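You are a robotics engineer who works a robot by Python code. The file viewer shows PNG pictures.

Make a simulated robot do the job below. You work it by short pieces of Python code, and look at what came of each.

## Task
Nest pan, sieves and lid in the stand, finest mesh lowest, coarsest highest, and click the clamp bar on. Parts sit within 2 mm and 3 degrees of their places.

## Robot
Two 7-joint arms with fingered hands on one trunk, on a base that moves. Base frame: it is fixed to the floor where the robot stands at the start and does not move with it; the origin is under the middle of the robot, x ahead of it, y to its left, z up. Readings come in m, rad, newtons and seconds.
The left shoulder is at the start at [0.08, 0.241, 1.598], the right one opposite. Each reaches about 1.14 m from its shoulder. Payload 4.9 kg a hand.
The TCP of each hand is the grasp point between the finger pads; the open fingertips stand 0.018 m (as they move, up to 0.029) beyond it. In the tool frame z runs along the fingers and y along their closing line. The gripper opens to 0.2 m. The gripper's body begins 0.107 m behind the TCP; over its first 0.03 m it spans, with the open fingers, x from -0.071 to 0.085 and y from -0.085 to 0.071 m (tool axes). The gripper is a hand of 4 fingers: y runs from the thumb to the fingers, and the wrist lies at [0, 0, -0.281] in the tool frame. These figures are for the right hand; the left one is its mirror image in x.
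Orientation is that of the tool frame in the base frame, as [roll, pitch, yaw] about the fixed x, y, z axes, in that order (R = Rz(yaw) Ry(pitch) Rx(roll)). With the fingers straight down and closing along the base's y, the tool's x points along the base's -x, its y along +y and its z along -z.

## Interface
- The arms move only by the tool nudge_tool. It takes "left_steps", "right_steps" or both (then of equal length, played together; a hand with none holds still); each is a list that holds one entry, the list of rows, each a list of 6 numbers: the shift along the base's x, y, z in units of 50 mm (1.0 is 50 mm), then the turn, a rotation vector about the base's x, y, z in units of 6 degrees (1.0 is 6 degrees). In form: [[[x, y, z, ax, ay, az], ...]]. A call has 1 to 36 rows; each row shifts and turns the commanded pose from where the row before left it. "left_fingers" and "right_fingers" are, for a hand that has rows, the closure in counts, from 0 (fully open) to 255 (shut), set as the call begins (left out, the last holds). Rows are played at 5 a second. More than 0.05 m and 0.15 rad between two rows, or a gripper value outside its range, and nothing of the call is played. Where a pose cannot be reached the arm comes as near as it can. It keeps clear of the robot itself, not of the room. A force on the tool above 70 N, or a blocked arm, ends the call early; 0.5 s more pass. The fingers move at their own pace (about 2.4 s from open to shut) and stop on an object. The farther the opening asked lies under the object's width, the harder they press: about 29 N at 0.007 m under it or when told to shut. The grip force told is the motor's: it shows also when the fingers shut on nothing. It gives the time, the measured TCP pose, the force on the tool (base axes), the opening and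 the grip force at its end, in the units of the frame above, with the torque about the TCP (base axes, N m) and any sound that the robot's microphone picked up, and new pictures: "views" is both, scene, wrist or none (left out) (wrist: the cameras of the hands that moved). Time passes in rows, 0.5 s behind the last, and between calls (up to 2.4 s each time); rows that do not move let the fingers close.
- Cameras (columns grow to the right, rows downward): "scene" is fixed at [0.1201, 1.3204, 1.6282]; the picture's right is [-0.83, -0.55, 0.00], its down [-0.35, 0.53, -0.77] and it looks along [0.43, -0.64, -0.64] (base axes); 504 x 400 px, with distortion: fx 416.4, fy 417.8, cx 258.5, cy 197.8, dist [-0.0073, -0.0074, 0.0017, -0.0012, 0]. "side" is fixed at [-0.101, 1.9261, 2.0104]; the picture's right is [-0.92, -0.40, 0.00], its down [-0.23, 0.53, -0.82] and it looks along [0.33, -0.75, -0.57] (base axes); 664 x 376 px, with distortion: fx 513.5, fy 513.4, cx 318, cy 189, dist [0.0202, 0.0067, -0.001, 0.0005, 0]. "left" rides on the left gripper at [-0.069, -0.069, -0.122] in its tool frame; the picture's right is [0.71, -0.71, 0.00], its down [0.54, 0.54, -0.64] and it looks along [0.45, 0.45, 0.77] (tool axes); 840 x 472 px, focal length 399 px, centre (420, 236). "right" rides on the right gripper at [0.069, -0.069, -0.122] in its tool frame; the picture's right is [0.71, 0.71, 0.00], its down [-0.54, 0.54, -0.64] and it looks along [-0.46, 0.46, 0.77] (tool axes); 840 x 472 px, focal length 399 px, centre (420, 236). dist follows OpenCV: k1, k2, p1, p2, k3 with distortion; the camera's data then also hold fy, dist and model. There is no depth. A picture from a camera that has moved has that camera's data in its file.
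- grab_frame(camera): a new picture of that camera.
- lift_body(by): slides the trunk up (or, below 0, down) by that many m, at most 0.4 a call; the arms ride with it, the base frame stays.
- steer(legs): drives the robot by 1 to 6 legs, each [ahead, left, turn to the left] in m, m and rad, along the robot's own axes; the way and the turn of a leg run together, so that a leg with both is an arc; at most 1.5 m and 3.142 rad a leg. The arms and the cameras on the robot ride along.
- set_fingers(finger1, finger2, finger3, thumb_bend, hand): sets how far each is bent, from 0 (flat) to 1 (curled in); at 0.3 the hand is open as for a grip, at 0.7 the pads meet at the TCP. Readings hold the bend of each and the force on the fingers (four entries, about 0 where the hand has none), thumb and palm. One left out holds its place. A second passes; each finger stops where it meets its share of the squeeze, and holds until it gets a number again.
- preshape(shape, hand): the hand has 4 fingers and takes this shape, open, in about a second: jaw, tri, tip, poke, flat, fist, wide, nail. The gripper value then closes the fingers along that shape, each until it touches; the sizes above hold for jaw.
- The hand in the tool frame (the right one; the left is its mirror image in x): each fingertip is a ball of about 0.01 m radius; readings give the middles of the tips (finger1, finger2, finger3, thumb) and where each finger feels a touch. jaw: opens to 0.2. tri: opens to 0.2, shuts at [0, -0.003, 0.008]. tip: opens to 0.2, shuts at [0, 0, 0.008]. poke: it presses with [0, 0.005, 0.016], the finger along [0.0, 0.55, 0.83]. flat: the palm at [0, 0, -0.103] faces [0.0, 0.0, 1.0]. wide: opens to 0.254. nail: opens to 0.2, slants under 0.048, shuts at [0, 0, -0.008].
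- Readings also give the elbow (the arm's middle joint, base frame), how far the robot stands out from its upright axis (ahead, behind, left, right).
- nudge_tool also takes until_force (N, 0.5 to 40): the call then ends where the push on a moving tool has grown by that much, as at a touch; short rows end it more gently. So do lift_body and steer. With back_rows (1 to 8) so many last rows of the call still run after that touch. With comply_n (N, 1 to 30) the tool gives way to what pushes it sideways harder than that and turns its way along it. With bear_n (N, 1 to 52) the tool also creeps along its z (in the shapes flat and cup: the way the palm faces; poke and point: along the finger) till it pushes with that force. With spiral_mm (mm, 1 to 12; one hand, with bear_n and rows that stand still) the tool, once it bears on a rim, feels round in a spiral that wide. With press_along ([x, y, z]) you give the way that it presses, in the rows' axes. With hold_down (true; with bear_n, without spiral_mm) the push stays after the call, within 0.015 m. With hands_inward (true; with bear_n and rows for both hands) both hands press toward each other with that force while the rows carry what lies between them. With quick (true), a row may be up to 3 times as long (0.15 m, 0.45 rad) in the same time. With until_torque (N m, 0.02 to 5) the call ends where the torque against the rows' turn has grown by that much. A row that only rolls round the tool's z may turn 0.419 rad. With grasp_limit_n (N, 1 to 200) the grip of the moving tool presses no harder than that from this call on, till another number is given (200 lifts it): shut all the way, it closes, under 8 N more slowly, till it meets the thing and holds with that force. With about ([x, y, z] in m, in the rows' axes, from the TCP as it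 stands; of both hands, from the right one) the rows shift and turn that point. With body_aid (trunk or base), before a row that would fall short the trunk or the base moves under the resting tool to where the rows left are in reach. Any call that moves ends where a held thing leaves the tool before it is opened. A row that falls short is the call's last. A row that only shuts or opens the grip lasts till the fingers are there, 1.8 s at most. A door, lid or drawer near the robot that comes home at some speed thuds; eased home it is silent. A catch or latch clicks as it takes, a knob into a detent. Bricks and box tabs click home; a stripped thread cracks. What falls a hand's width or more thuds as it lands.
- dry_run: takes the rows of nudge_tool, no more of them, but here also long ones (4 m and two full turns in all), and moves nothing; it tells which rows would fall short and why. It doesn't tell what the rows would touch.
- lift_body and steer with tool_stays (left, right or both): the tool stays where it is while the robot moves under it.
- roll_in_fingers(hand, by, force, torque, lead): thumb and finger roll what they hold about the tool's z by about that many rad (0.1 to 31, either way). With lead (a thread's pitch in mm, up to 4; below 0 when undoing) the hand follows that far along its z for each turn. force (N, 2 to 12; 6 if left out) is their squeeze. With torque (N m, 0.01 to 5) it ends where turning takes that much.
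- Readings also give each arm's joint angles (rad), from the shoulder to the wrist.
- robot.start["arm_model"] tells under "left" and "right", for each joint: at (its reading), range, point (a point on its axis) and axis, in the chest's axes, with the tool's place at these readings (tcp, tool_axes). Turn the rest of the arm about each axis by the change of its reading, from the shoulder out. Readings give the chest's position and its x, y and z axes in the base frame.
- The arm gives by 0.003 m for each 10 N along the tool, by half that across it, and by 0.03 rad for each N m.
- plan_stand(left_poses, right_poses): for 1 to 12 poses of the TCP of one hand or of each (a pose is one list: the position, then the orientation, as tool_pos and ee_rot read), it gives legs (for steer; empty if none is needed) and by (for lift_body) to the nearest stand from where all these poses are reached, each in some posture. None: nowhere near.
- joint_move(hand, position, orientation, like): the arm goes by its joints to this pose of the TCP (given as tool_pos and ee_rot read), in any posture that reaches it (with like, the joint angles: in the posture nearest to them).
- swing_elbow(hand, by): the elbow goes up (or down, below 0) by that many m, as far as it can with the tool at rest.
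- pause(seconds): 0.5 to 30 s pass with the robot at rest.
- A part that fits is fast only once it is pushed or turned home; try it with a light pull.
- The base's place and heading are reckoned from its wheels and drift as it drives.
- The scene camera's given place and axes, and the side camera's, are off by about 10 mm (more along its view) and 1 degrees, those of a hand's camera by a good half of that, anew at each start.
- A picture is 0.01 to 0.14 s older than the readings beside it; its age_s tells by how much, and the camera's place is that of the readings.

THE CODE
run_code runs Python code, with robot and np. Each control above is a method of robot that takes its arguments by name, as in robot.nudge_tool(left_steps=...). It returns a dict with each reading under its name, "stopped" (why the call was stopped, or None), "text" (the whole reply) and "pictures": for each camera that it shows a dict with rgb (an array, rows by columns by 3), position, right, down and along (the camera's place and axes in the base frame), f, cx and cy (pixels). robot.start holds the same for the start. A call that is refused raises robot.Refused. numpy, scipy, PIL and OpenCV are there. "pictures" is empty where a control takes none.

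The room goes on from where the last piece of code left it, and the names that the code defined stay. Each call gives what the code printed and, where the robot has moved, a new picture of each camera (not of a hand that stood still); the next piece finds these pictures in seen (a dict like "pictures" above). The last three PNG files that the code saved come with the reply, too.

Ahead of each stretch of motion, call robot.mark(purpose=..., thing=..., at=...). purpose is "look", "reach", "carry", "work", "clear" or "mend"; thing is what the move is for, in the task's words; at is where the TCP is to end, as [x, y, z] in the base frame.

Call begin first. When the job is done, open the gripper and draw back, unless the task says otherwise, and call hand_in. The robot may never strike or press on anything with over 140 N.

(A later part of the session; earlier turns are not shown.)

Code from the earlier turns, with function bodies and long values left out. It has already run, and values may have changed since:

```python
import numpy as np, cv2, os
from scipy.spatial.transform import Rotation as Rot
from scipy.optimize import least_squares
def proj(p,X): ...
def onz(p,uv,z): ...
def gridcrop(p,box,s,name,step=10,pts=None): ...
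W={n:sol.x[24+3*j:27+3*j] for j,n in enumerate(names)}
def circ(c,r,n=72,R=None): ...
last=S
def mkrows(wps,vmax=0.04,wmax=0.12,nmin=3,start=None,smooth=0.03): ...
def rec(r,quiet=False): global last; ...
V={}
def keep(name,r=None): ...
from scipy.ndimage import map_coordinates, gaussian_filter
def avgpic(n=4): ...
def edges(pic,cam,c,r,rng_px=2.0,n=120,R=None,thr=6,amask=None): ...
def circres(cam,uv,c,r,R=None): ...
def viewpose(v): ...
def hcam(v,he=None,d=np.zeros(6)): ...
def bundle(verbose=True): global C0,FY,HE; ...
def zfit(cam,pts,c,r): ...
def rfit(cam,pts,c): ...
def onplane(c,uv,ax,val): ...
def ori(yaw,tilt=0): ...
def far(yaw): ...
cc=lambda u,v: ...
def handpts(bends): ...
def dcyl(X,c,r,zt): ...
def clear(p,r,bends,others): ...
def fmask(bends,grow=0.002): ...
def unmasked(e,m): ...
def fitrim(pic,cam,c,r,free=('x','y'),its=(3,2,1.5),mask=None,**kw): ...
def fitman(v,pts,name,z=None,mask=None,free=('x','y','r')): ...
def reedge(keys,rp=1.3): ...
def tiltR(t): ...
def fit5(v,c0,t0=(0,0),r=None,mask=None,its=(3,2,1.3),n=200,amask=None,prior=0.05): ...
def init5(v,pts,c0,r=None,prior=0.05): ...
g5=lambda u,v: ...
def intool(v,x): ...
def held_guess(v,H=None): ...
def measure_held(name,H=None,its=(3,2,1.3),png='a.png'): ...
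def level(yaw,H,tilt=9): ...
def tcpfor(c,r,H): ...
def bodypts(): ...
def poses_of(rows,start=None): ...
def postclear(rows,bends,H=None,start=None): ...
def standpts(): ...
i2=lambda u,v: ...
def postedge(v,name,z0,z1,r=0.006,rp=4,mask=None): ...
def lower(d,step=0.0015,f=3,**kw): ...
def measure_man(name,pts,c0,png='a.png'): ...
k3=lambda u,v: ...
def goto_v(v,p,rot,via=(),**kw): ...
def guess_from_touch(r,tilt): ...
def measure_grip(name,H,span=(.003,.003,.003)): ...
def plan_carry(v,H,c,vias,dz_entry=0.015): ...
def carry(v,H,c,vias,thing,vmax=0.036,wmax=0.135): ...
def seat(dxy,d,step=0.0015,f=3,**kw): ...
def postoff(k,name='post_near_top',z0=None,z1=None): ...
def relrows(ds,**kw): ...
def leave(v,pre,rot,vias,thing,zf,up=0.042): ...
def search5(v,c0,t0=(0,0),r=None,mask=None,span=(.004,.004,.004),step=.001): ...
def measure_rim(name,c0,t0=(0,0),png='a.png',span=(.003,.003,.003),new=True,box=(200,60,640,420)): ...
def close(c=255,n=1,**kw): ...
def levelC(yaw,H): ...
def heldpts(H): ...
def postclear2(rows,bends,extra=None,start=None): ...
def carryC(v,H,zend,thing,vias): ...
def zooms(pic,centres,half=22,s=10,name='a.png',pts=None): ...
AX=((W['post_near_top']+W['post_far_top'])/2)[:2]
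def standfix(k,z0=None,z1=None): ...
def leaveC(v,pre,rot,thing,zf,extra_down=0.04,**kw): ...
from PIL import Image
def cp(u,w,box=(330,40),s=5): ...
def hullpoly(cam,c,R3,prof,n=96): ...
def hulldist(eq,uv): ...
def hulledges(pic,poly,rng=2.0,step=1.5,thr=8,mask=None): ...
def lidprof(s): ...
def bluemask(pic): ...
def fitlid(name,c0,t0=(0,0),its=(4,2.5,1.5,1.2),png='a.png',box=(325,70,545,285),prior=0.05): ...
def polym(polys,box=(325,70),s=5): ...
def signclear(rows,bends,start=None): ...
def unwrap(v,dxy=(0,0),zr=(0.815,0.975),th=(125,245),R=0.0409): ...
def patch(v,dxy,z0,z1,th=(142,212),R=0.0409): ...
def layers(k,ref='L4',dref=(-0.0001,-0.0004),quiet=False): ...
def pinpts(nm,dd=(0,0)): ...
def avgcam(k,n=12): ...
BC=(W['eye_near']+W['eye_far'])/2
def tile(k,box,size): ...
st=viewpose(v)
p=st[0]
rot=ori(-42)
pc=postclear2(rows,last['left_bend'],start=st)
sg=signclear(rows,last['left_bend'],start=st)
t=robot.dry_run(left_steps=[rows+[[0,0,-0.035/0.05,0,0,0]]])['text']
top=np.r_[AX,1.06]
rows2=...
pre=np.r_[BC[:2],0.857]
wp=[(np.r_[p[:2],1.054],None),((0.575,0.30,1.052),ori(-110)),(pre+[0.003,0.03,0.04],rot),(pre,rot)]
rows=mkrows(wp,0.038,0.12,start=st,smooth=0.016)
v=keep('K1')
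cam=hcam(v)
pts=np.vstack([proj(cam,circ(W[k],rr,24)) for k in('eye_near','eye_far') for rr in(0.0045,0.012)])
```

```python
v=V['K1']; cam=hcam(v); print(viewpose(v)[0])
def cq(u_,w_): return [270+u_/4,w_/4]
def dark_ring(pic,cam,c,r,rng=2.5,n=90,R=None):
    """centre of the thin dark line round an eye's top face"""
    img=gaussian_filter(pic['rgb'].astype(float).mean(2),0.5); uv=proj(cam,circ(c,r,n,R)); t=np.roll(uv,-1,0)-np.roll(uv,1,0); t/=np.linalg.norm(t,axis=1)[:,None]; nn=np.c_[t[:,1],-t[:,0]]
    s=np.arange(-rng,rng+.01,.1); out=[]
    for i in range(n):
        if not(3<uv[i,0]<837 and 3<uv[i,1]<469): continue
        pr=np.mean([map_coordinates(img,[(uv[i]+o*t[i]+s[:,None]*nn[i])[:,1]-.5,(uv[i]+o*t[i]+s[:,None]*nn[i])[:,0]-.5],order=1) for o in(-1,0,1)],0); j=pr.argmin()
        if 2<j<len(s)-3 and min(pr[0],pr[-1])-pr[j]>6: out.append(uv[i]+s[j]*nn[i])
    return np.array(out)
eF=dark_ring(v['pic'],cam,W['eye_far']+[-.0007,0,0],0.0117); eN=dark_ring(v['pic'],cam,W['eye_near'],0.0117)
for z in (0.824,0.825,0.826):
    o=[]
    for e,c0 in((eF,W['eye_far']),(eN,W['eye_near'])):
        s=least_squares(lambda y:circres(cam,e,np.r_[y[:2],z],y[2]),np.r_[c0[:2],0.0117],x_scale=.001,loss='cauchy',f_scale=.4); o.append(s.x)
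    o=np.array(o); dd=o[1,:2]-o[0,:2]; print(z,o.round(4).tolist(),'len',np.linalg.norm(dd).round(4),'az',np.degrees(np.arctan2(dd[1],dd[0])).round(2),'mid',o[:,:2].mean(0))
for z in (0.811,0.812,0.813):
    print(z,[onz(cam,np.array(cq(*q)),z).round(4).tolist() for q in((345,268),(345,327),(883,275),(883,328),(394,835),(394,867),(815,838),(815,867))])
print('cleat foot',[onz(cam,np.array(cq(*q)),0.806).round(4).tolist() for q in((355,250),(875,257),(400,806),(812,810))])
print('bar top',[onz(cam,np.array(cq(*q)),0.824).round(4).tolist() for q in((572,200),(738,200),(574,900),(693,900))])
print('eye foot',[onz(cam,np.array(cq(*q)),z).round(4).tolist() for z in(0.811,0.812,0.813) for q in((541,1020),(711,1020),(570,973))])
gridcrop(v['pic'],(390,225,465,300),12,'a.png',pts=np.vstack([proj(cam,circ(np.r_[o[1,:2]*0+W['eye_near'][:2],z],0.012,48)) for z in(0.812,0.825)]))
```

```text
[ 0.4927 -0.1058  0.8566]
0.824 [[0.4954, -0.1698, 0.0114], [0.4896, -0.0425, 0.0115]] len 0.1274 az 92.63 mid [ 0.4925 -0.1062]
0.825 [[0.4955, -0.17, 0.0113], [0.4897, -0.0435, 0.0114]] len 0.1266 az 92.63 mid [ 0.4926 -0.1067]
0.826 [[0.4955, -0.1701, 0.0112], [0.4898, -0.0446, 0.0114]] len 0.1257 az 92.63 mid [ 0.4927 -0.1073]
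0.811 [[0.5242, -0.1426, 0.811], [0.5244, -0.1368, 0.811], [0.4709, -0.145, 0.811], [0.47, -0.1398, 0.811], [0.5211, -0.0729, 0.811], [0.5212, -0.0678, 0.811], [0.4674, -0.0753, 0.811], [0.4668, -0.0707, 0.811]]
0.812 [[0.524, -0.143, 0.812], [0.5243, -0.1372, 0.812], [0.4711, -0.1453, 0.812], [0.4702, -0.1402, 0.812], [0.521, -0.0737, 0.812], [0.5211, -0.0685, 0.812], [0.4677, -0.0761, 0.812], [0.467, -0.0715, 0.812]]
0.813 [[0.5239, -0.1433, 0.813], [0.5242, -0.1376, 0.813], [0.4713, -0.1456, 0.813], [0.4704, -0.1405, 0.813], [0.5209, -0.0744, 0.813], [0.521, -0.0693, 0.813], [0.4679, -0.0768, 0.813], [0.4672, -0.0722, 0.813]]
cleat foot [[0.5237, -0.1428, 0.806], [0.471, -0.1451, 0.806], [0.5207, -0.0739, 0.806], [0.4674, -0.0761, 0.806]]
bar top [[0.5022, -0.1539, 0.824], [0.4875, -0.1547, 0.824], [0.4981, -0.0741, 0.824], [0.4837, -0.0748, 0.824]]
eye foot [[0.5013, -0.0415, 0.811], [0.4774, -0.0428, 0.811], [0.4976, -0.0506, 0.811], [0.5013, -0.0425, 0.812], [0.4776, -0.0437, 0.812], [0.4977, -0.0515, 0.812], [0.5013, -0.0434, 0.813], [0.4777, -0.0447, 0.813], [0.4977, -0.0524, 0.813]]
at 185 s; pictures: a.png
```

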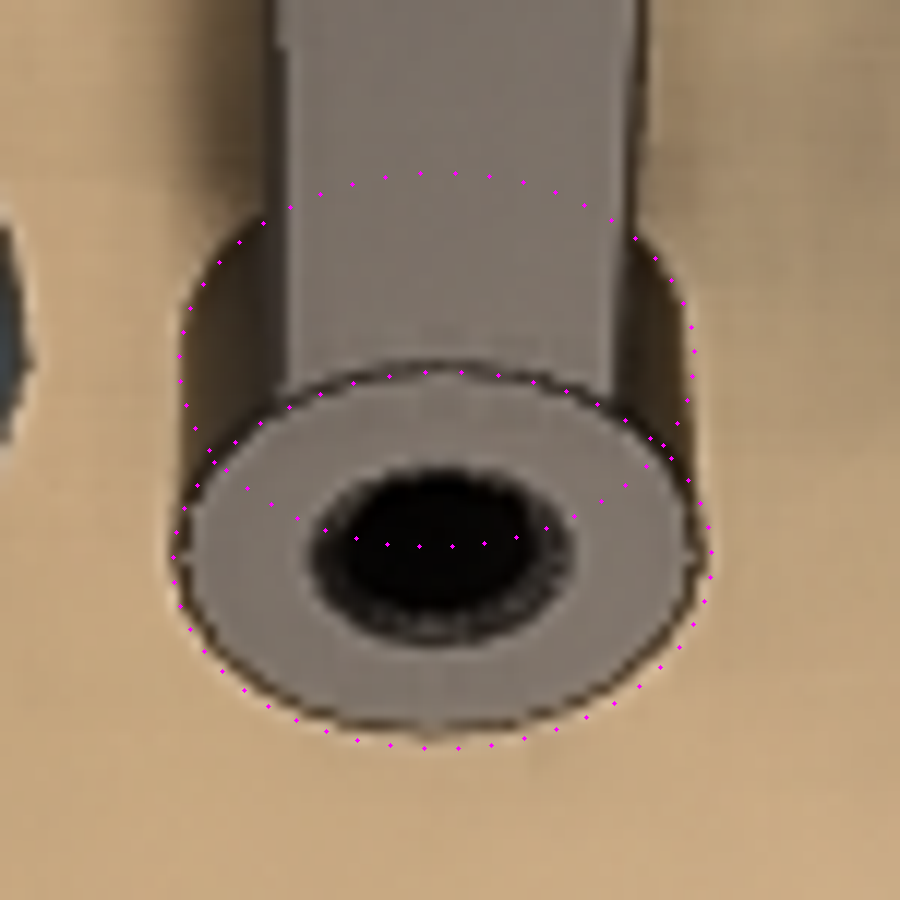

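```python
BC=np.array([0.4925,-0.1061,0.8237])
r=goto_v(V['K1'],np.r_[BC[:2],0.8275],ori(-42.37),vmax=0.008,tail=0,until_force=4,left_fingers=201)
print(r['left_fingertips'])
v=keep('K2'); v['pic']=avgpic(3); print(viewpose(v)[0]); gridcrop(v['pic'],(270,0,590,360),3,'a.png')
```

```text
stopped: None t 186.8
  tool_pos [0.4939, -0.1081, 0.8273]
  ee_rot [3.141, -0.001, 2.408]
  ft_force [-0.4, -0.1, -0.6]
  ft_torque [0.01, -0.05, 0.0]
  opening 0.0416
  grip_force 0.0
  bend [0.62, 0.61, 0.62, 0.62]
  finger forces [0.0, 0.0, 0.0, 0.0, 0.1, 0.0]
  fingertips [[-0.0305, -0.0003, 0.0087], [0.0005, 0.0314, 0.0091], [0.0307, 0.0, 0.008], [-0.0002, -0.0312, 0.0083]]
  joint angles [-1.489, 1.215, 2.145, 1.559, -1.157, -1.03, 0.546]
  ["left joints allow a turn about the tool's z of: [4.189, -2.443]"]
  touch None
[[-0.0305, -0.0003, 0.0087], [0.0005, 0.0314, 0.0091], [0.0307, 0.0, 0.008], [-0.0002, -0.0312, 0.0083]]
[ 0.4935 -0.107   0.8268]
at 187 s; pictures: scene, left, side, a.png
```

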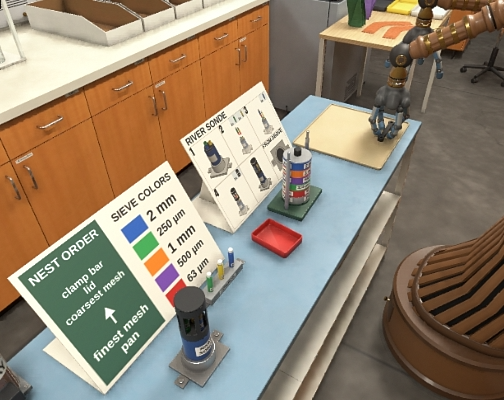

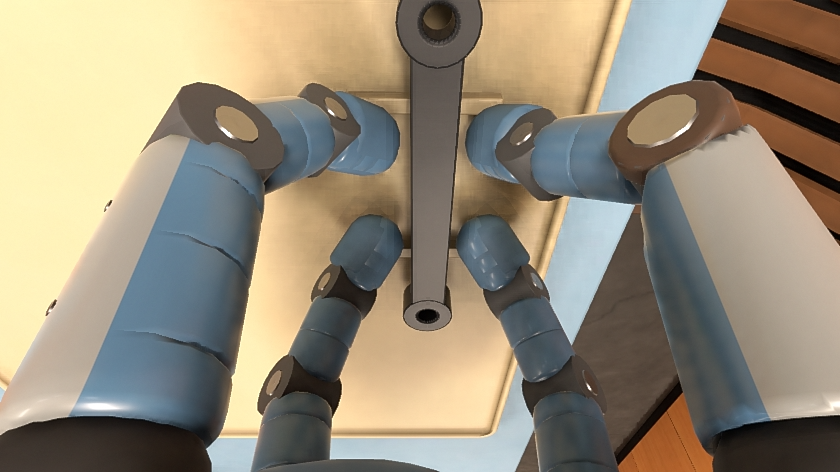

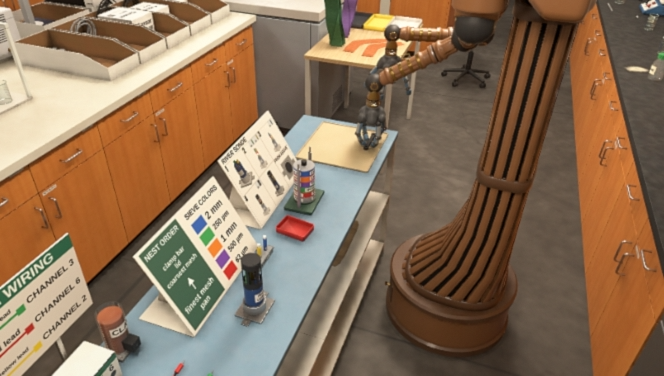

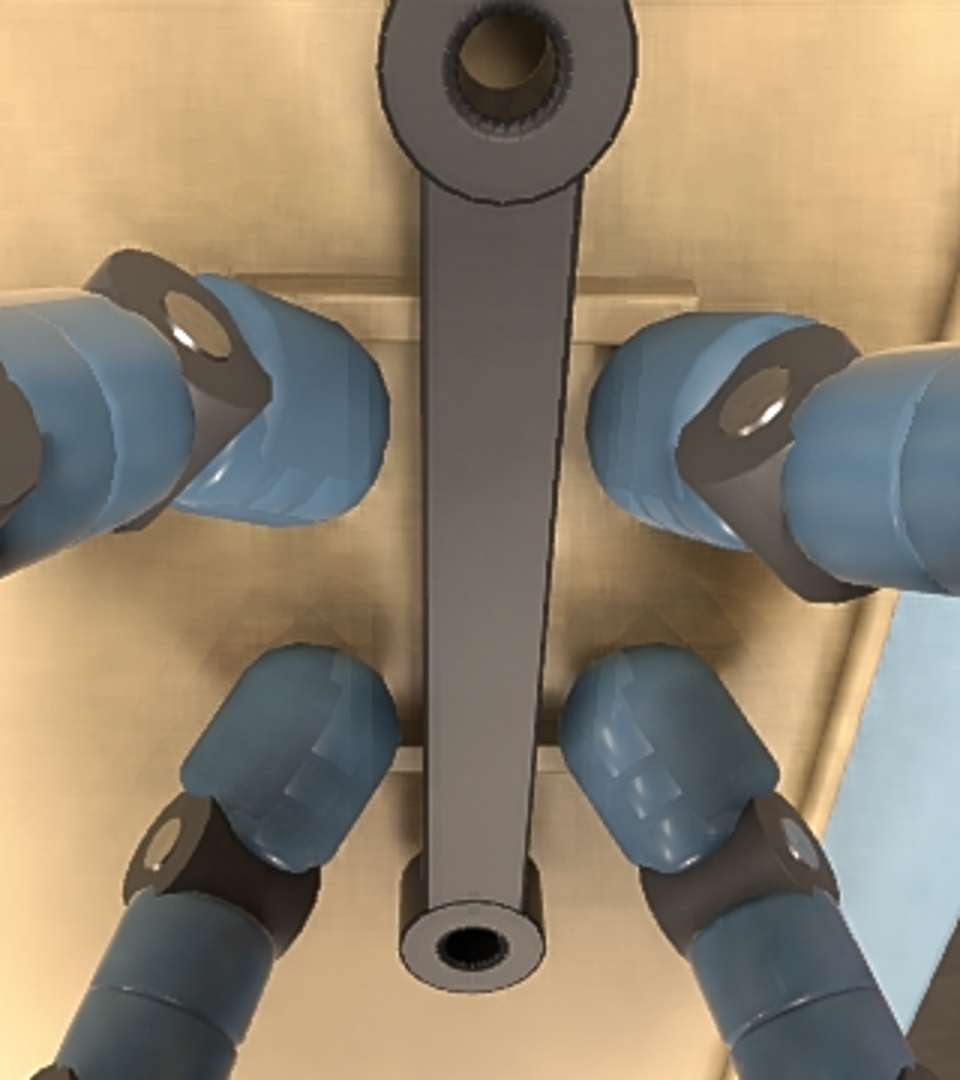

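```python
close(255,grasp_limit_n=14)
print(last['left_fingertips'],last['left_finger forces'])
v=keep('K3'); v['pic']=avgpic(3); print(viewpose(v)[0]); gridcrop(v['pic'],(270,0,590,360),3,'a.png')
```

```text
stopped: None t 187.9
  tool_pos [0.4939, -0.1081, 0.8271]
  ee_rot [3.141, -0.001, 2.408]
  ft_force [-0.2, 0.4, -0.1]
  ft_torque [0.0, 0.0, -0.02]
  opening 0.0251
  grip_force 14.0
  bend [0.66, 0.66, 0.66, 0.65]
  finger forces [5.2, 5.0, 5.0, 0.0, 5.5, 0.0]
  fingertips [[-0.0207, 0.0024, 0.0065], [-0.0024, 0.0202, 0.0069], [0.02, -0.0018, 0.0067], [0.0002, -0.0213, 0.0076]]
  joint angles [-1.489, 1.215, 2.145, 1.557, -1.157, -1.03, 0.546]
  ["left joints allow a turn about the tool's z of: [4.189, -2.443]"]
  touch [[-0.0162, -0.0031, 0.0069], [0.0024, 0.0148, 0.0066], [0.0145, 0.0041, 0.0065], [-0.0054, -0.015, 0.0084]]
[[-0.0207, 0.0024, 0.0065], [-0.0024, 0.0202, 0.0069], [0.02, -0.0018, 0.0067], [0.0002, -0.0213, 0.0076]] [5.2, 5.0, 5.0, 0.0, 5.5, 0.0]
[ 0.4935 -0.107   0.8266]
at 188 s; pictures: scene, left, side, a.png
```

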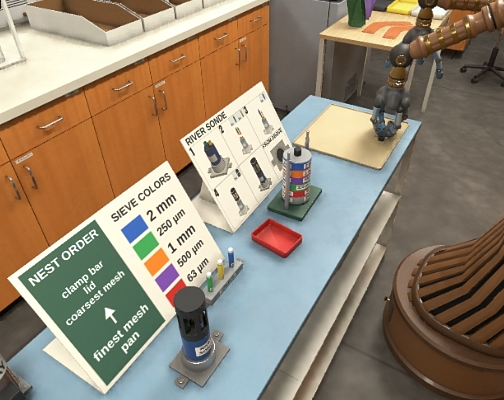

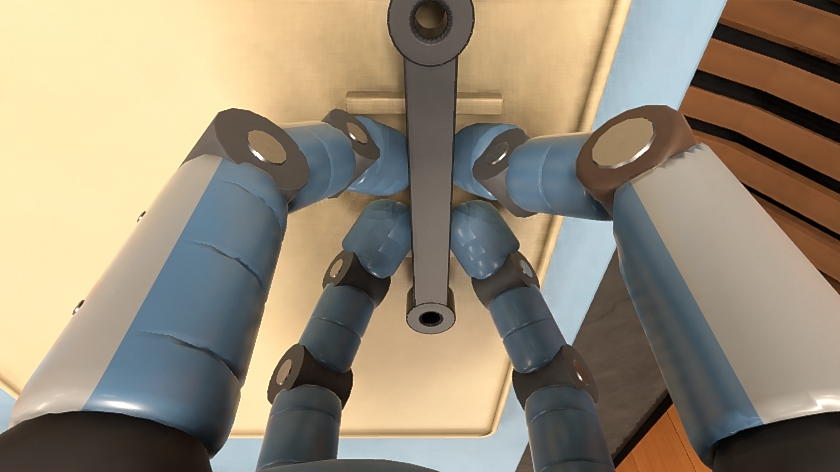

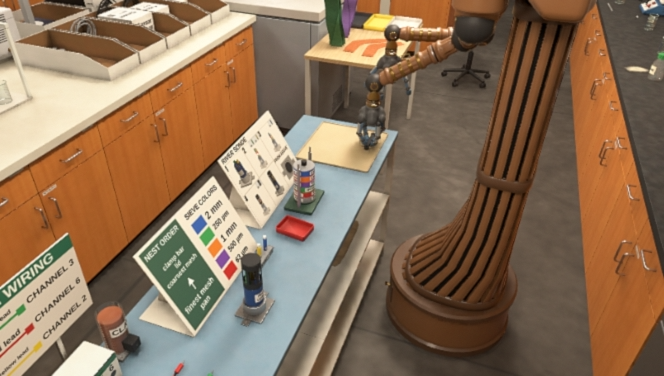

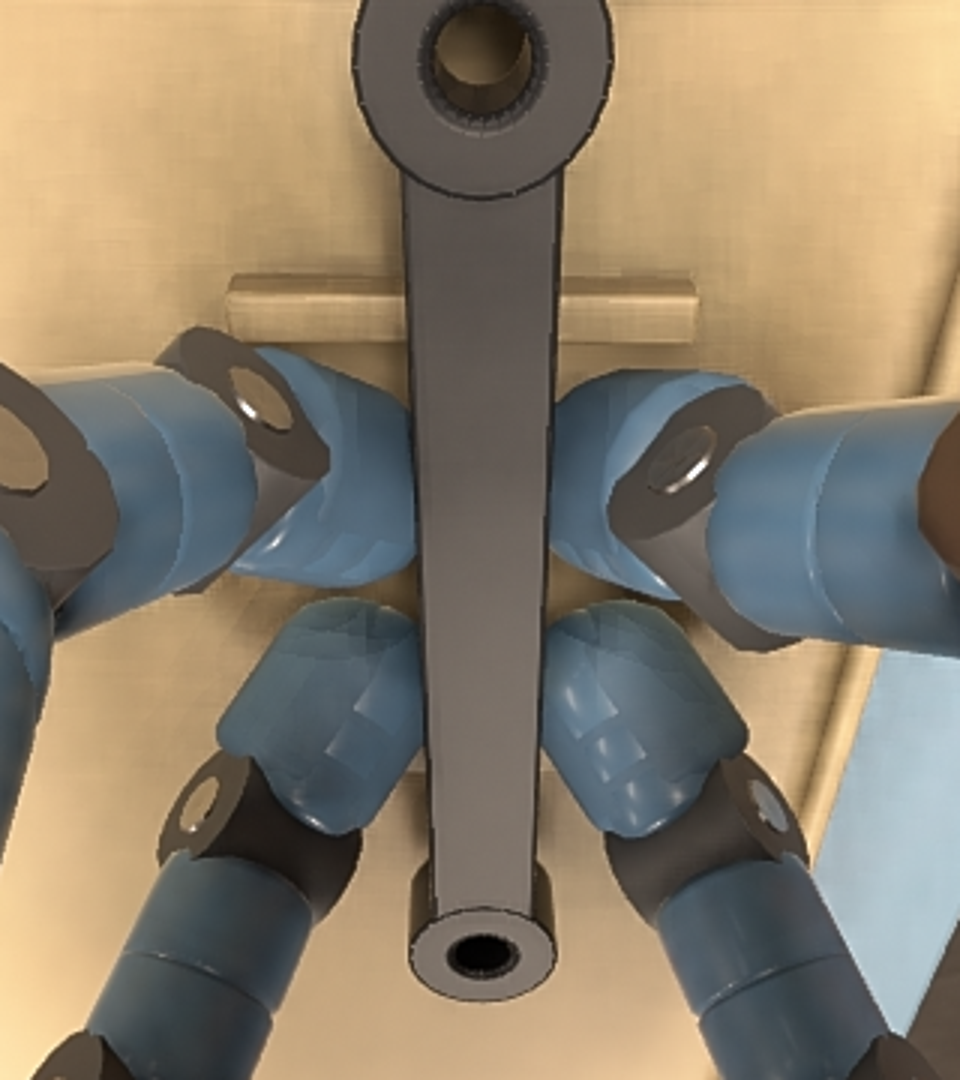

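```python
def barR(az,pitch=0,roll=0): return Rot.from_euler('ZYX',[az,-pitch,roll]).as_matrix()
BL=0.128; BP=dict(rF=0.01145,rN=0.01145,hF=0.0062,hN=0.0062)
def fitbar(name,x0,free=range(6),png='a.png',its=(3,2,1.5),cal=False,prior=(0.03,0.03)):
    v=V[name]; cam=hcam(v); x=np.array(x0,float); free=list(free); P=np.array([BP[k] for k in('rF','rN','hF','hN')])
    def cs(x): R3=barR(*x[3:6]); return R3,x[:3]-R3[:,0]*BL/2,x[:3]+R3[:,0]*BL/2
    for rp in its:
        R3,cF,cN=cs(x)
        E=[dark_ring(v['pic'],cam,cF,P[0],rp+.5,120,R3),dark_ring(v['pic'],cam,cN,P[1],rp+.5,90,R3),edges(v['pic'],cam,cF,P[2],min(rp,1.5),60,R3,thr=4),edges(v['pic'],cam,cN,P[3],min(rp,1.5),48,R3,thr=4)]
        def f(y):
            z=x.copy(); z[free]=y[:len(free)]; Q=y[len(free):] if cal else P; R3,cF,cN=cs(z)
            return np.concatenate([circres(cam,e,c,r,R3) for e,c,r in zip(E,(cF,cN,cF,cN),Q) if len(e)]+[z[4:6]/prior*0.3])
        y0=np.r_[x[free],P] if cal else x[free]
        s=least_squares(f,y0,loss='cauchy',f_scale=0.4,x_scale=0.001); x[free]=s.x[:len(free)]
        if cal: P=s.x[len(free):]
    R3,cF,cN=cs(x); p,r=viewpose(v); H=dict(c=r.inv().apply(x[:3]-p),R=r.inv()*Rot.from_matrix(R3))
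    print(name,'bar',x[:3].round(4),'az/pitch/roll',np.degrees(x[3:]).round(2),[len(e) for e in E],np.std(s.fun).round(2),'in tool',H['c'].round(4),H['R'].as_matrix()[:,0].round(4),P.round(5) if cal else '')
    if png: gridcrop(v['pic'],(330,0,530,360),3,png,pts=np.vstack([e for e in E if len(e)]))
    return H,x,P
for k in('K1','K2'):
    H,x,P=fitbar(k,np.r_[BC,np.radians(92.63),0,0],free=range(4),cal=True,png=None,its=(4,2,1.5))
BP=dict(zip(('rF','rN','hF','hN'),P))
H,x,P=fitbar('K2',x,png='b.png')
# first guess for the gripped bar from the two hole centres
cam=hcam(V['K3']); a=onz(cam,np.array([270+483/3,58/3]),0.8245); b=onz(cam,np.array([270+483/3,954/3]),0.8245); print(a,b)
HB,x,P=fitbar('K3',np.r_[(a+b)/2,np.arctan2(*(b-a)[[1,0]]),0,0])
Image.fromarray(np.hstack([np.array(Image.open('b.png')),np.array(Image.open('a.png'))])).save('a.png')
```

```text
K1 bar [ 0.4924 -0.1058  0.8235] az/pitch/roll [92.65  0.    0.  ] [57, 85, 26, 48] 0.28 in tool [ 0.0001 -0.0002  0.0331] [0.7035 0.7107 0.0009] [0.0115 0.0115 0.0056 0.0058]
K2 bar [ 0.4933 -0.1066  0.8236] az/pitch/roll [92.68  0.    0.  ] [77, 88, 49, 48] 0.32 in tool [0.0004 0.0002 0.0033] [0.7036 0.7106 0.0018] [0.0116 0.0116 0.0058 0.0058]
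K2 bar [ 0.4933 -0.1066  0.8236] az/pitch/roll [92.69  0.01 -0.04] [77, 88, 49, 48] 0.32 in tool [0.0004 0.0002 0.0033] [0.7036 0.7106 0.0017] 
[ 0.4986 -0.1717  0.8245] [ 0.4887 -0.0428  0.8245]
K3 bar [ 0.4937 -0.1071  0.8245] az/pitch/roll [94.4   0.86  0.26] [75, 87, 46, 48] 0.31 in tool [-0.0002  0.0001  0.0022] [ 0.7245  0.6892 -0.0133]
at 188 s; pictures: b.png, a.png
```

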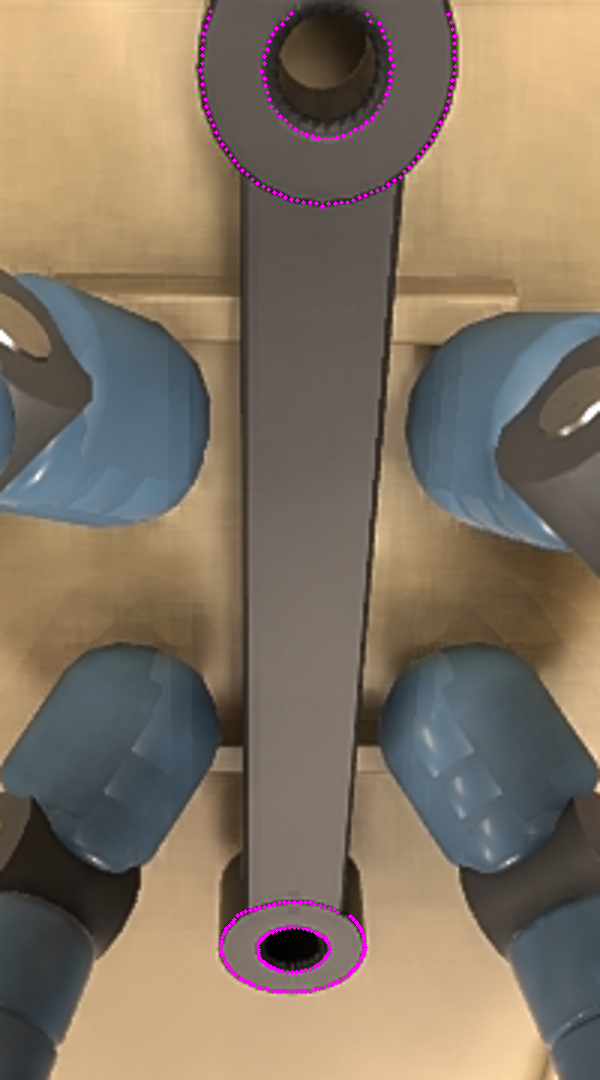

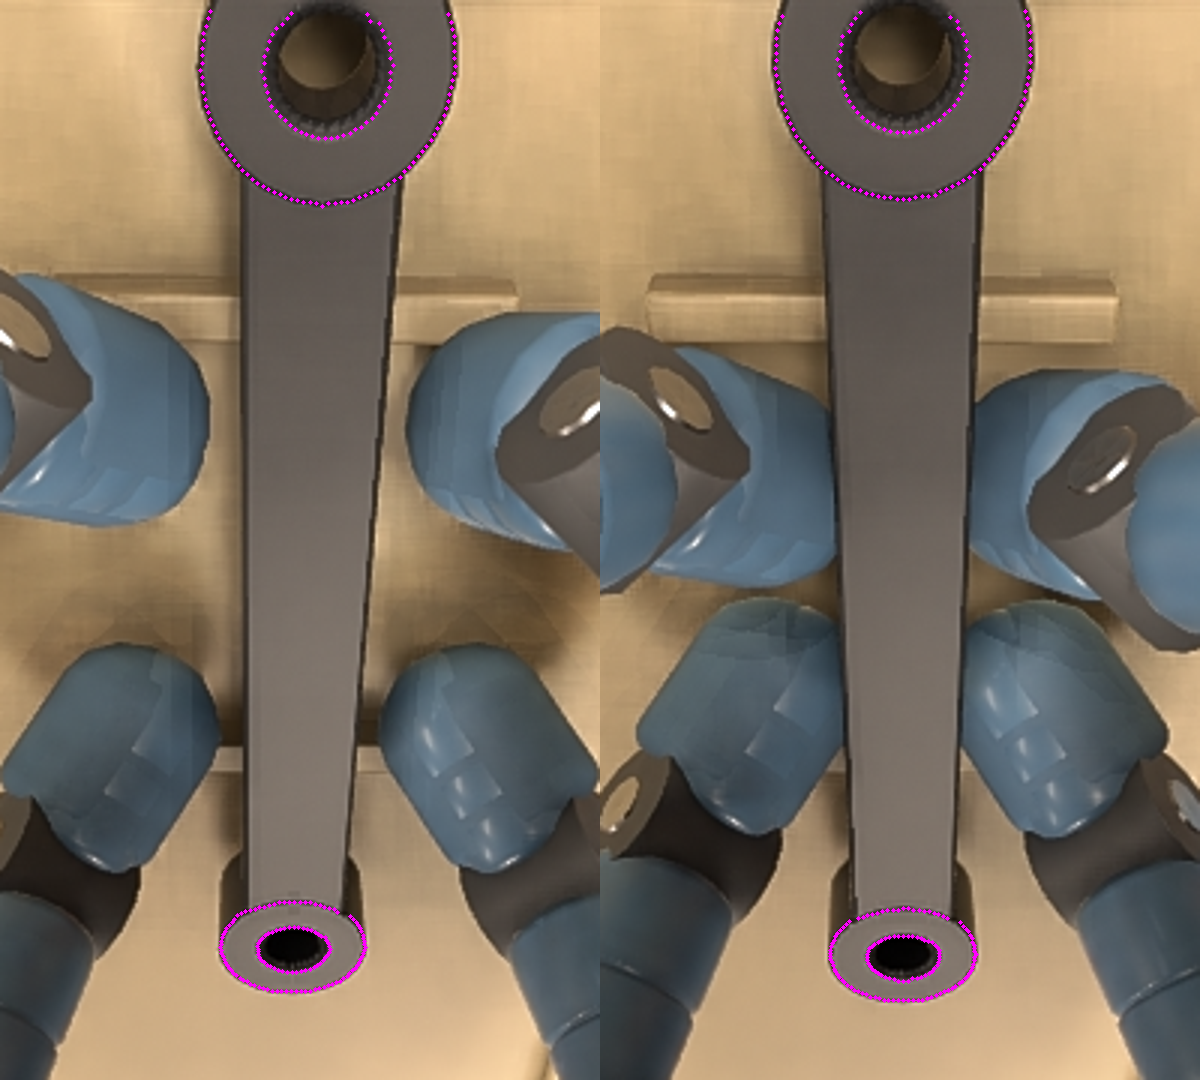

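```python
PAZ=np.arctan2(*(W['post_near_top']-W['post_far_top'])[[1,0]]); print(np.degrees(PAZ))
def barhand(c,H,az=None):
    r=Rot.from_matrix(barR(PAZ if az is None else az))*H['R'].inv(); return np.array(c)-r.apply(H['c']),r
def barpts(H):
    L=np.array([[a,b,c] for a in np.linspace(-.076,.076,20) for b in(-.012,0,.012) for c in(0,-.012)]); return np.c_[H['c']+H['R'].apply(L),np.zeros(len(L))]
v=V['K3']; st=viewpose(v)
top,rs=barhand(np.r_[AX,1.048],HB); end,_=barhand(np.r_[AX,1.0325],HB)
wp=[(st[0]+[0,0,0.04],None),(top+[-0.012,-0.22,-0.002],rs),(top,rs),(end,rs)]
rows=mkrows(wp,0.036,0.12,start=st,smooth=0.012)
pc=postclear2(rows[:-2],last['left_bend'],barpts(HB),start=st); sg=signclear(rows,last['left_bend'],start=st); print(len(rows),pc,sg,end,rs.as_euler('xyz'))
print([round(float(postclear2(rows[:i],last['left_bend'],barpts(HB),start=st)[0]),4) for i in range(len(rows)-8,len(rows)+1)])
t=robot.dry_run(left_steps=[rows])['text']; print(t)
assert pc[0]>0.005 and 'every row is in reach' in t
robot.mark(purpose="carry",thing="clamp bar",at=[0.5854,0.428,1.003])
r=rec(robot.nudge_tool(left_steps=[rows+[[0.]*6]])); print(r.get('left_touch'))
v=keep('K4'); v['pic']=avgpic(4)
def barguess(v,H):
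    p,r=viewpose(v); e=(r*H['R']).as_euler('ZYX'); return np.r_[p+r.apply(H['c']),e[0],-e[1],e[2]]
H4b,xb,P=fitbar('K4',barguess(v,HB))
```

```text
95.04647276446673
21 (0.0163, 'post_far_top', array([0.581, 0.353, 1.049]), array([0.   , 0.019, 0.005, 0.012])) (np.float64(0.167), array([0.585, 0.428, 1.035]), array([ 0.   ,  0.041, -0.015,  0.014])) [0.5851 0.4281 1.0347] [-3.1356  0.0126  2.4193]
[0.0781, 0.047, 0.0214, 0.0188, 0.0163, 0.0163, 0.0163, 0.0144, 0.0045]
every row is in reach
left fingertips at the last pose, as now bent (base frame): [[0.601, 0.416, 1.029], [0.599, 0.442, 1.028], [0.568, 0.44, 1.028], [0.57, 0.412, 1.027]]
stopped: None t 192.9
  tool_pos [0.585, 0.4292, 1.0356]
  ee_rot [-3.136, 0.013, 2.413]
  ft_force [0.2, -0.6, 0.0]
  ft_torque [0.0, 0.0, 0.02]
  opening 0.0249
  grip_force 13.5
  bend [0.68, 0.69, 0.69, 0.65]
  finger forces [14.2, 13.8, 13.0, 0.0, 14.7, 0.1]
  fingertips [[-0.017, 0.0021, 0.0051], [-0.0018, 0.0166, 0.0049], [0.0161, -0.0019, 0.0064], [-0.0008, -0.0182, 0.0056]]
  joint angles [-0.592, 1.23, 1.758, 1.901, -1.175, -1.525, -0.51]
  ["left joints allow a turn about the tool's z of: [2.793, -3.491]"]
[[-0.0155, 0.0004, 0.0038], [-0.0003, 0.0139, 0.005], [0.0118, 0.003, 0.0051], [-0.0049, -0.0127, 0.0064]]
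K4 bar [0.5855 0.4294 1.0337] az/pitch/roll [94.05  0.19 -0.69] [13, 81, 28, 48] 0.48 in tool [-0.0014  0.0006  0.0016] [ 0.7161  0.6978 -0.0165]
at 193 s; pictures: scene, left, side, a.png
```

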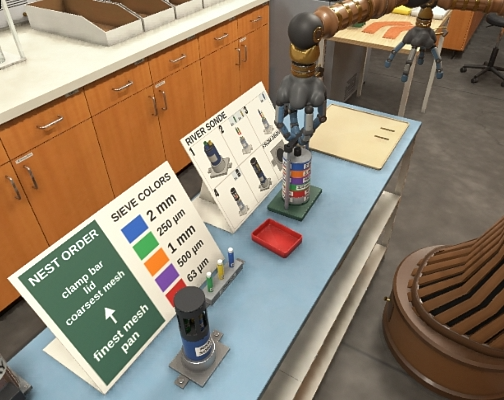

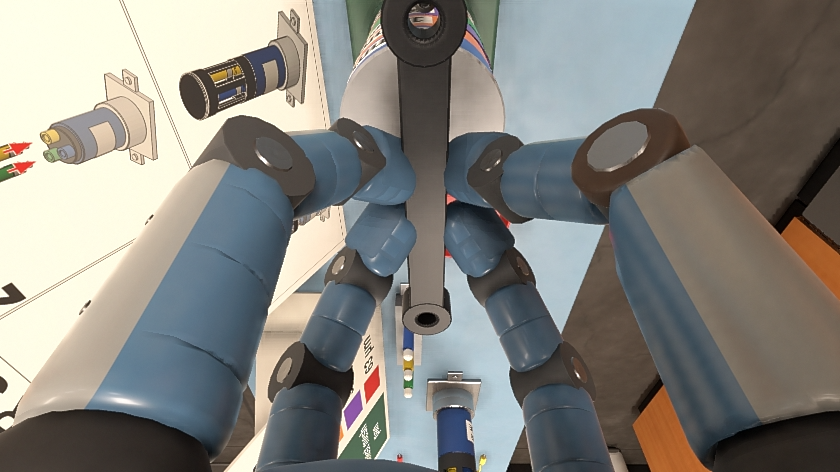

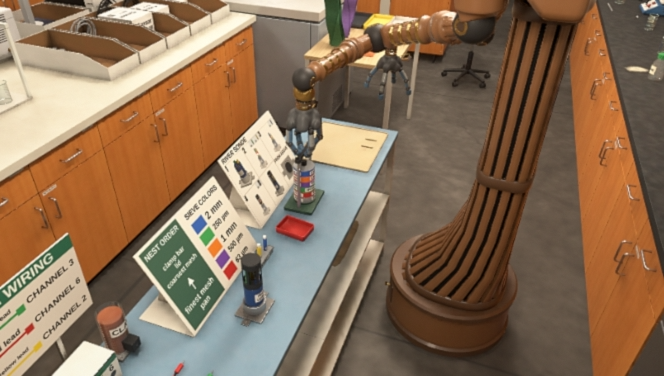

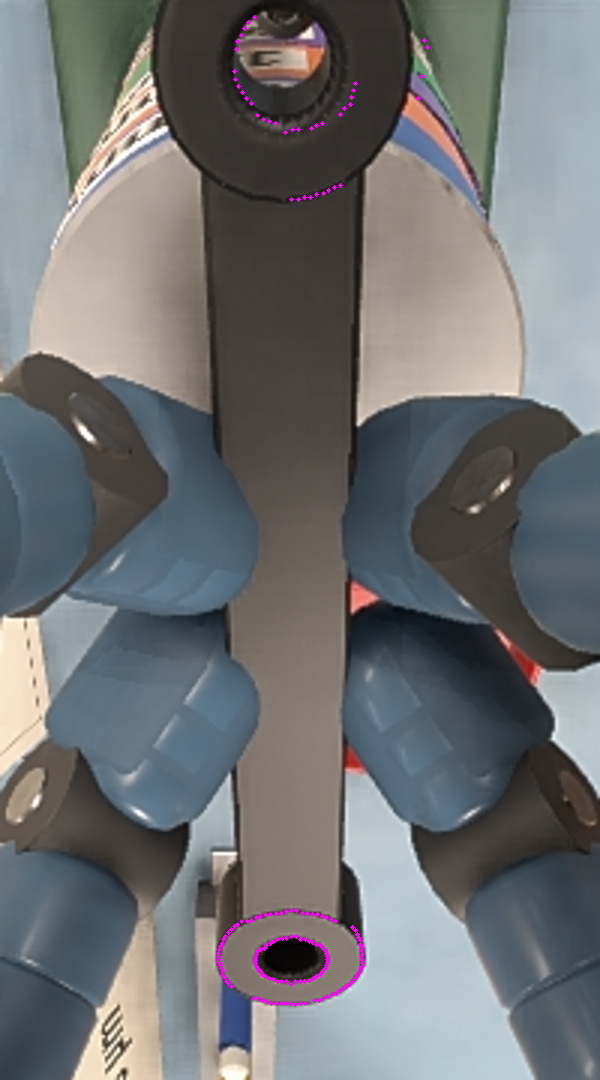

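```python
v=V['K4']; v['pic']=avgpic(6); cam=hcam(v)
a=onz(cam,np.array([330+283/3,58/3]),1.0335); b=onz(cam,np.array([330+292/3,958/3]),1.0335); print(a,b,viewpose(v)[0])
H4b,xb,P=fitbar('K4',np.r_[(a+b)/2,np.arctan2(*(b-a)[[1,0]]),0,0],png='b.png')
R3=barR(*xb[3:]); cF=xb[:3]-R3[:,0]*BL/2; cN=xb[:3]+R3[:,0]*BL/2
print('eyes',cF,cN,'bottoms',cF-R3[:,2]*.012,cN-R3[:,2]*.012)
pts=np.vstack([proj(cam,circ(np.r_[W['post_far_top'][:2],1.0133],0.002,16)),proj(cam,circ(np.r_[W['post_far_top'][:2],1.0115],0.004,32)),proj(cam,circ(cF-R3[:,2]*.0105,0.0043,24,R3)),proj(cam,circ(cF-R3[:,2]*.0015,0.0043,24,R3))])
gridcrop(v['pic'],(385,0,465,70),14,'a.png',pts=pts)
pts=proj(cam,circ(np.r_[AX+[0.0007,-0.0006],0.9692],0.0405,120))
gridcrop(v['pic'],(320,0,530,160),6,'c.png',pts=pts)
```

```text
[0.5914 0.3654 1.0335] [0.5807 0.4934 1.0335] [0.584  0.4298 1.0353]
K4 bar [0.5861 0.4302 1.033 ] az/pitch/roll [94.68  0.37 -0.89] [76, 80, 34, 48] 0.39 in tool [-0.0013  0.0016  0.0023] [ 0.7236  0.6899 -0.0197] 
eyes [0.5913 0.3664 1.0326] [0.5809 0.494  1.0334] bottoms [0.5915 0.3665 1.0206] [0.5811 0.494  1.0214]
at 193 s; pictures: b.png, a.png, c.png
```

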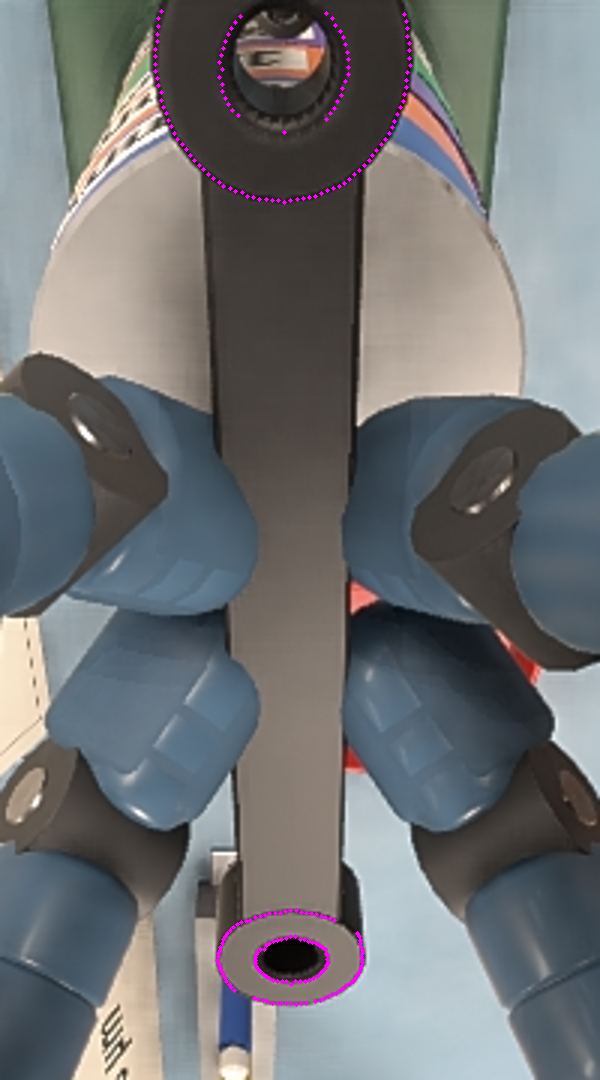

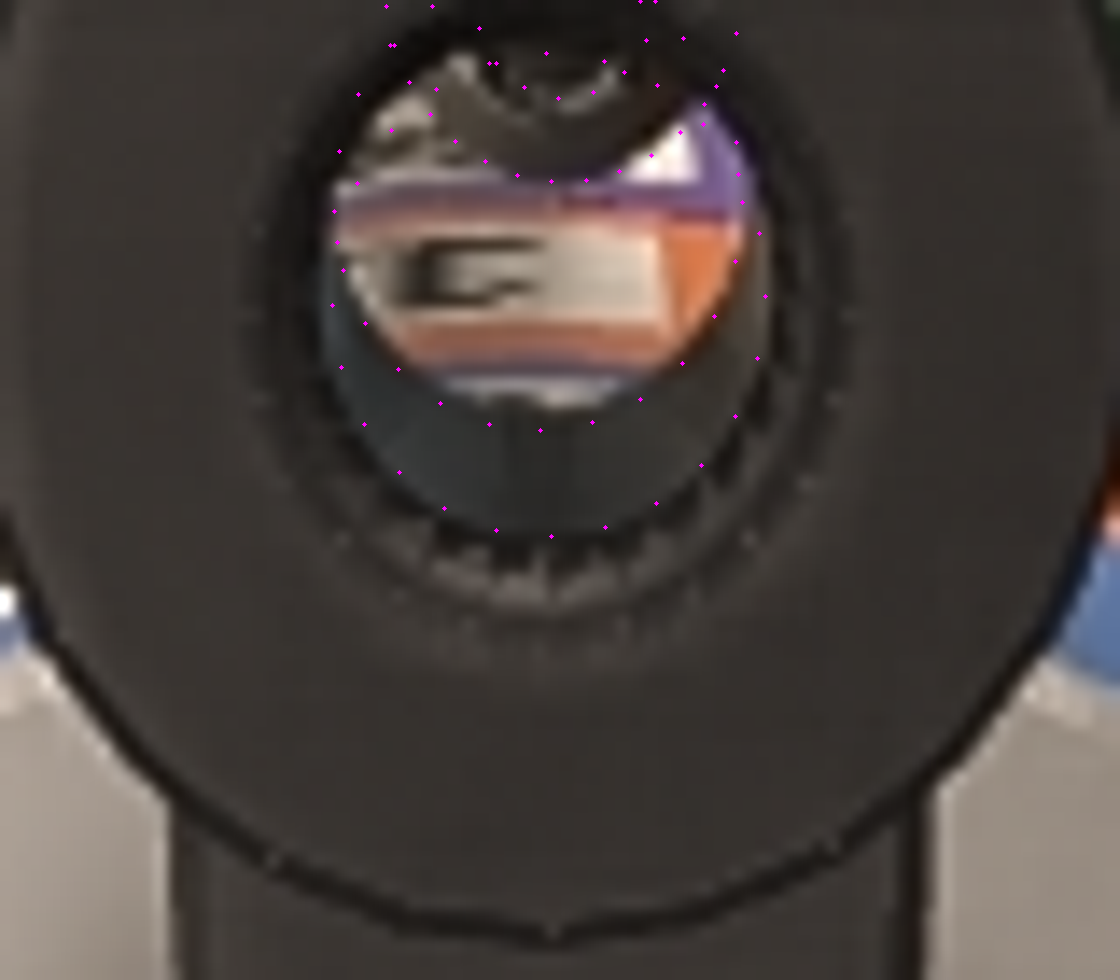

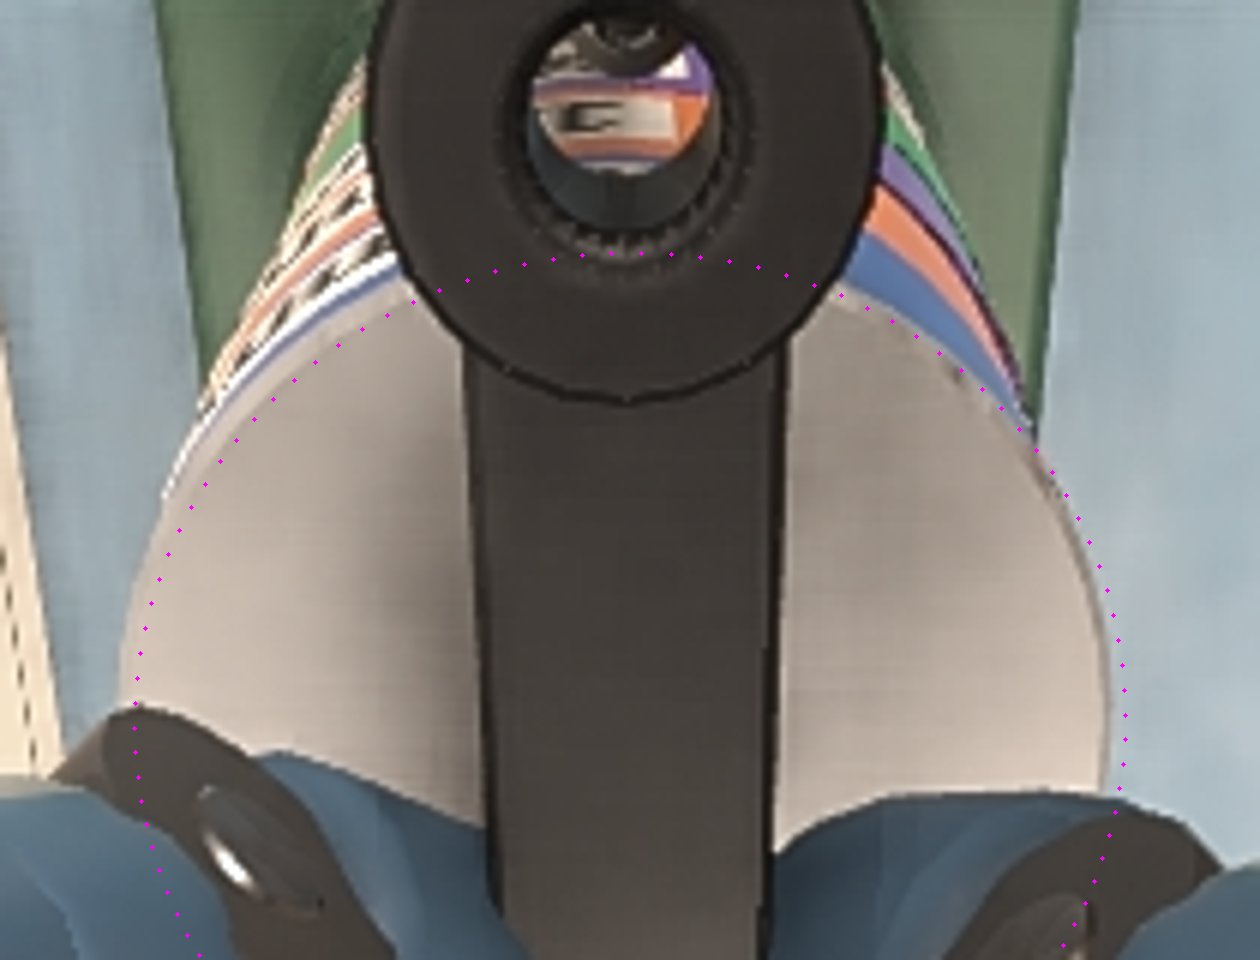

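```python
v=V['K4']; v['pic']=avgpic(8); v.pop('g',None); cam=hcam(v)
ea=np.array([np.cos(PAZ),np.sin(PAZ),0]); eb=np.array([np.sin(PAZ),-np.cos(PAZ),0])  # along posts, and across (+x)
def line_edge(pic,p0,p1,rng=4,n=20,sig=0.6):
    img=gaussian_filter(pic['rgb'].astype(float),(sig,sig,0)); p0=np.array(p0,float);p1=np.array(p1,float); t=(p1-p0)/np.linalg.norm(p1-p0); nn=np.array([t[1],-t[0]]); s=np.arange(-rng,rng+.01,.1); out=[]
    for a in np.linspace(0,1,n):
        c=p0+a*(p1-p0); pr=0
        for o in(-1,0,1):
            q=c+o*t+s[:,None]*nn; pr=pr+np.stack([map_coordinates(img[...,k],[q[:,1]-.5,q[:,0]-.5],order=1) for k in range(3)],1)/3
        g=np.linalg.norm(pr[10:]-pr[:-10],axis=1); out.append(c+s[5+g.argmax()]*nn)
    return np.array(out)
def c6(u_,w_): return [320+u_/6,w_/6]
eL=line_edge(v['pic'],c6(156,20),c6(196,350),3); eR=line_edge(v['pic'],c6(1078,20),c6(1038,400),3)
for z in (0.800,0.806,0.812):
    L=np.array([onz(cam,e,z) for e in eL])-np.r_[AX,0]; R_=np.array([onz(cam,e,z) for e in eR])-np.r_[AX,0]
    print(z,'L',np.polyfit(L@ea,L@eb,1).round(4),(L@eb).mean().round(4),'R',np.polyfit(R_@ea,R_@eb,1).round(4),(R_@eb).mean().round(4),(L@ea)[[0,-1]].round(3))
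print(cam['position'],(cam['position']-np.r_[AX,0])@eb)
FM=np.zeros((472,840),bool); FM[:,388:462]=True; FM[115:,:352]=True; FM[125:,:]=True; FM[:120,388:462]=True
e=hulledges(v['pic'],hullpoly(cam,np.r_[AX+[0.002,-0.0006],0.969],np.eye(3),[(0,0.0403),(-0.004,0.0403)])[0],2.0,1.0,8,FM)
for z in (0.968,0.969,0.970):
    s=least_squares(lambda y:hulldist(hullpoly(cam,np.r_[y[:2],z],np.eye(3),[(0,y[2]),(-0.004,y[2])])[1],e),[0.587,0.4275,0.0403],x_scale=.001,loss='cauchy',f_scale=.4); print(z,((s.x[:2]-AX)*1000).round(2),s.x[2],s.fun.std().round(2))
gridcrop(v['pic'],(320,0,530,160),6,'c.png',pts=np.vstack([e,eL,eR]))
gridcrop(v['pic'],(330,0,400,100),10,'a.png'); gridcrop(v['pic'],(450,0,520,100),10,'b.png')
Image.fromarray(np.hstack([np.array(Image.open('a.png')),np.array(Image.open('b.png'))])).save('a.png')
```

```text
0.8 L [-0.0002  0.0599] 0.0599 R [ 0.0003 -0.0596] -0.0596 [-0.028  0.012]
0.806 L [-0.0002  0.0589] 0.0589 R [ 0.0003 -0.0586] -0.0586 [-0.029  0.011]
0.812 L [-0.0002  0.0579] 0.0579 R [ 0.0003 -0.0575] -0.0575 [-0.03   0.009]
[0.5943 0.3412 1.1543] 0.0012481514457608148
0.968 [ 1.86 -0.32] 0.04103910110292699 0.97
0.969 [ 1.9  -0.77] 0.040821849658627854 0.97
0.97 [ 1.93 -1.23] 0.040604602076041 0.97
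at 193 s; pictures: c.png, b.png, a.png
```

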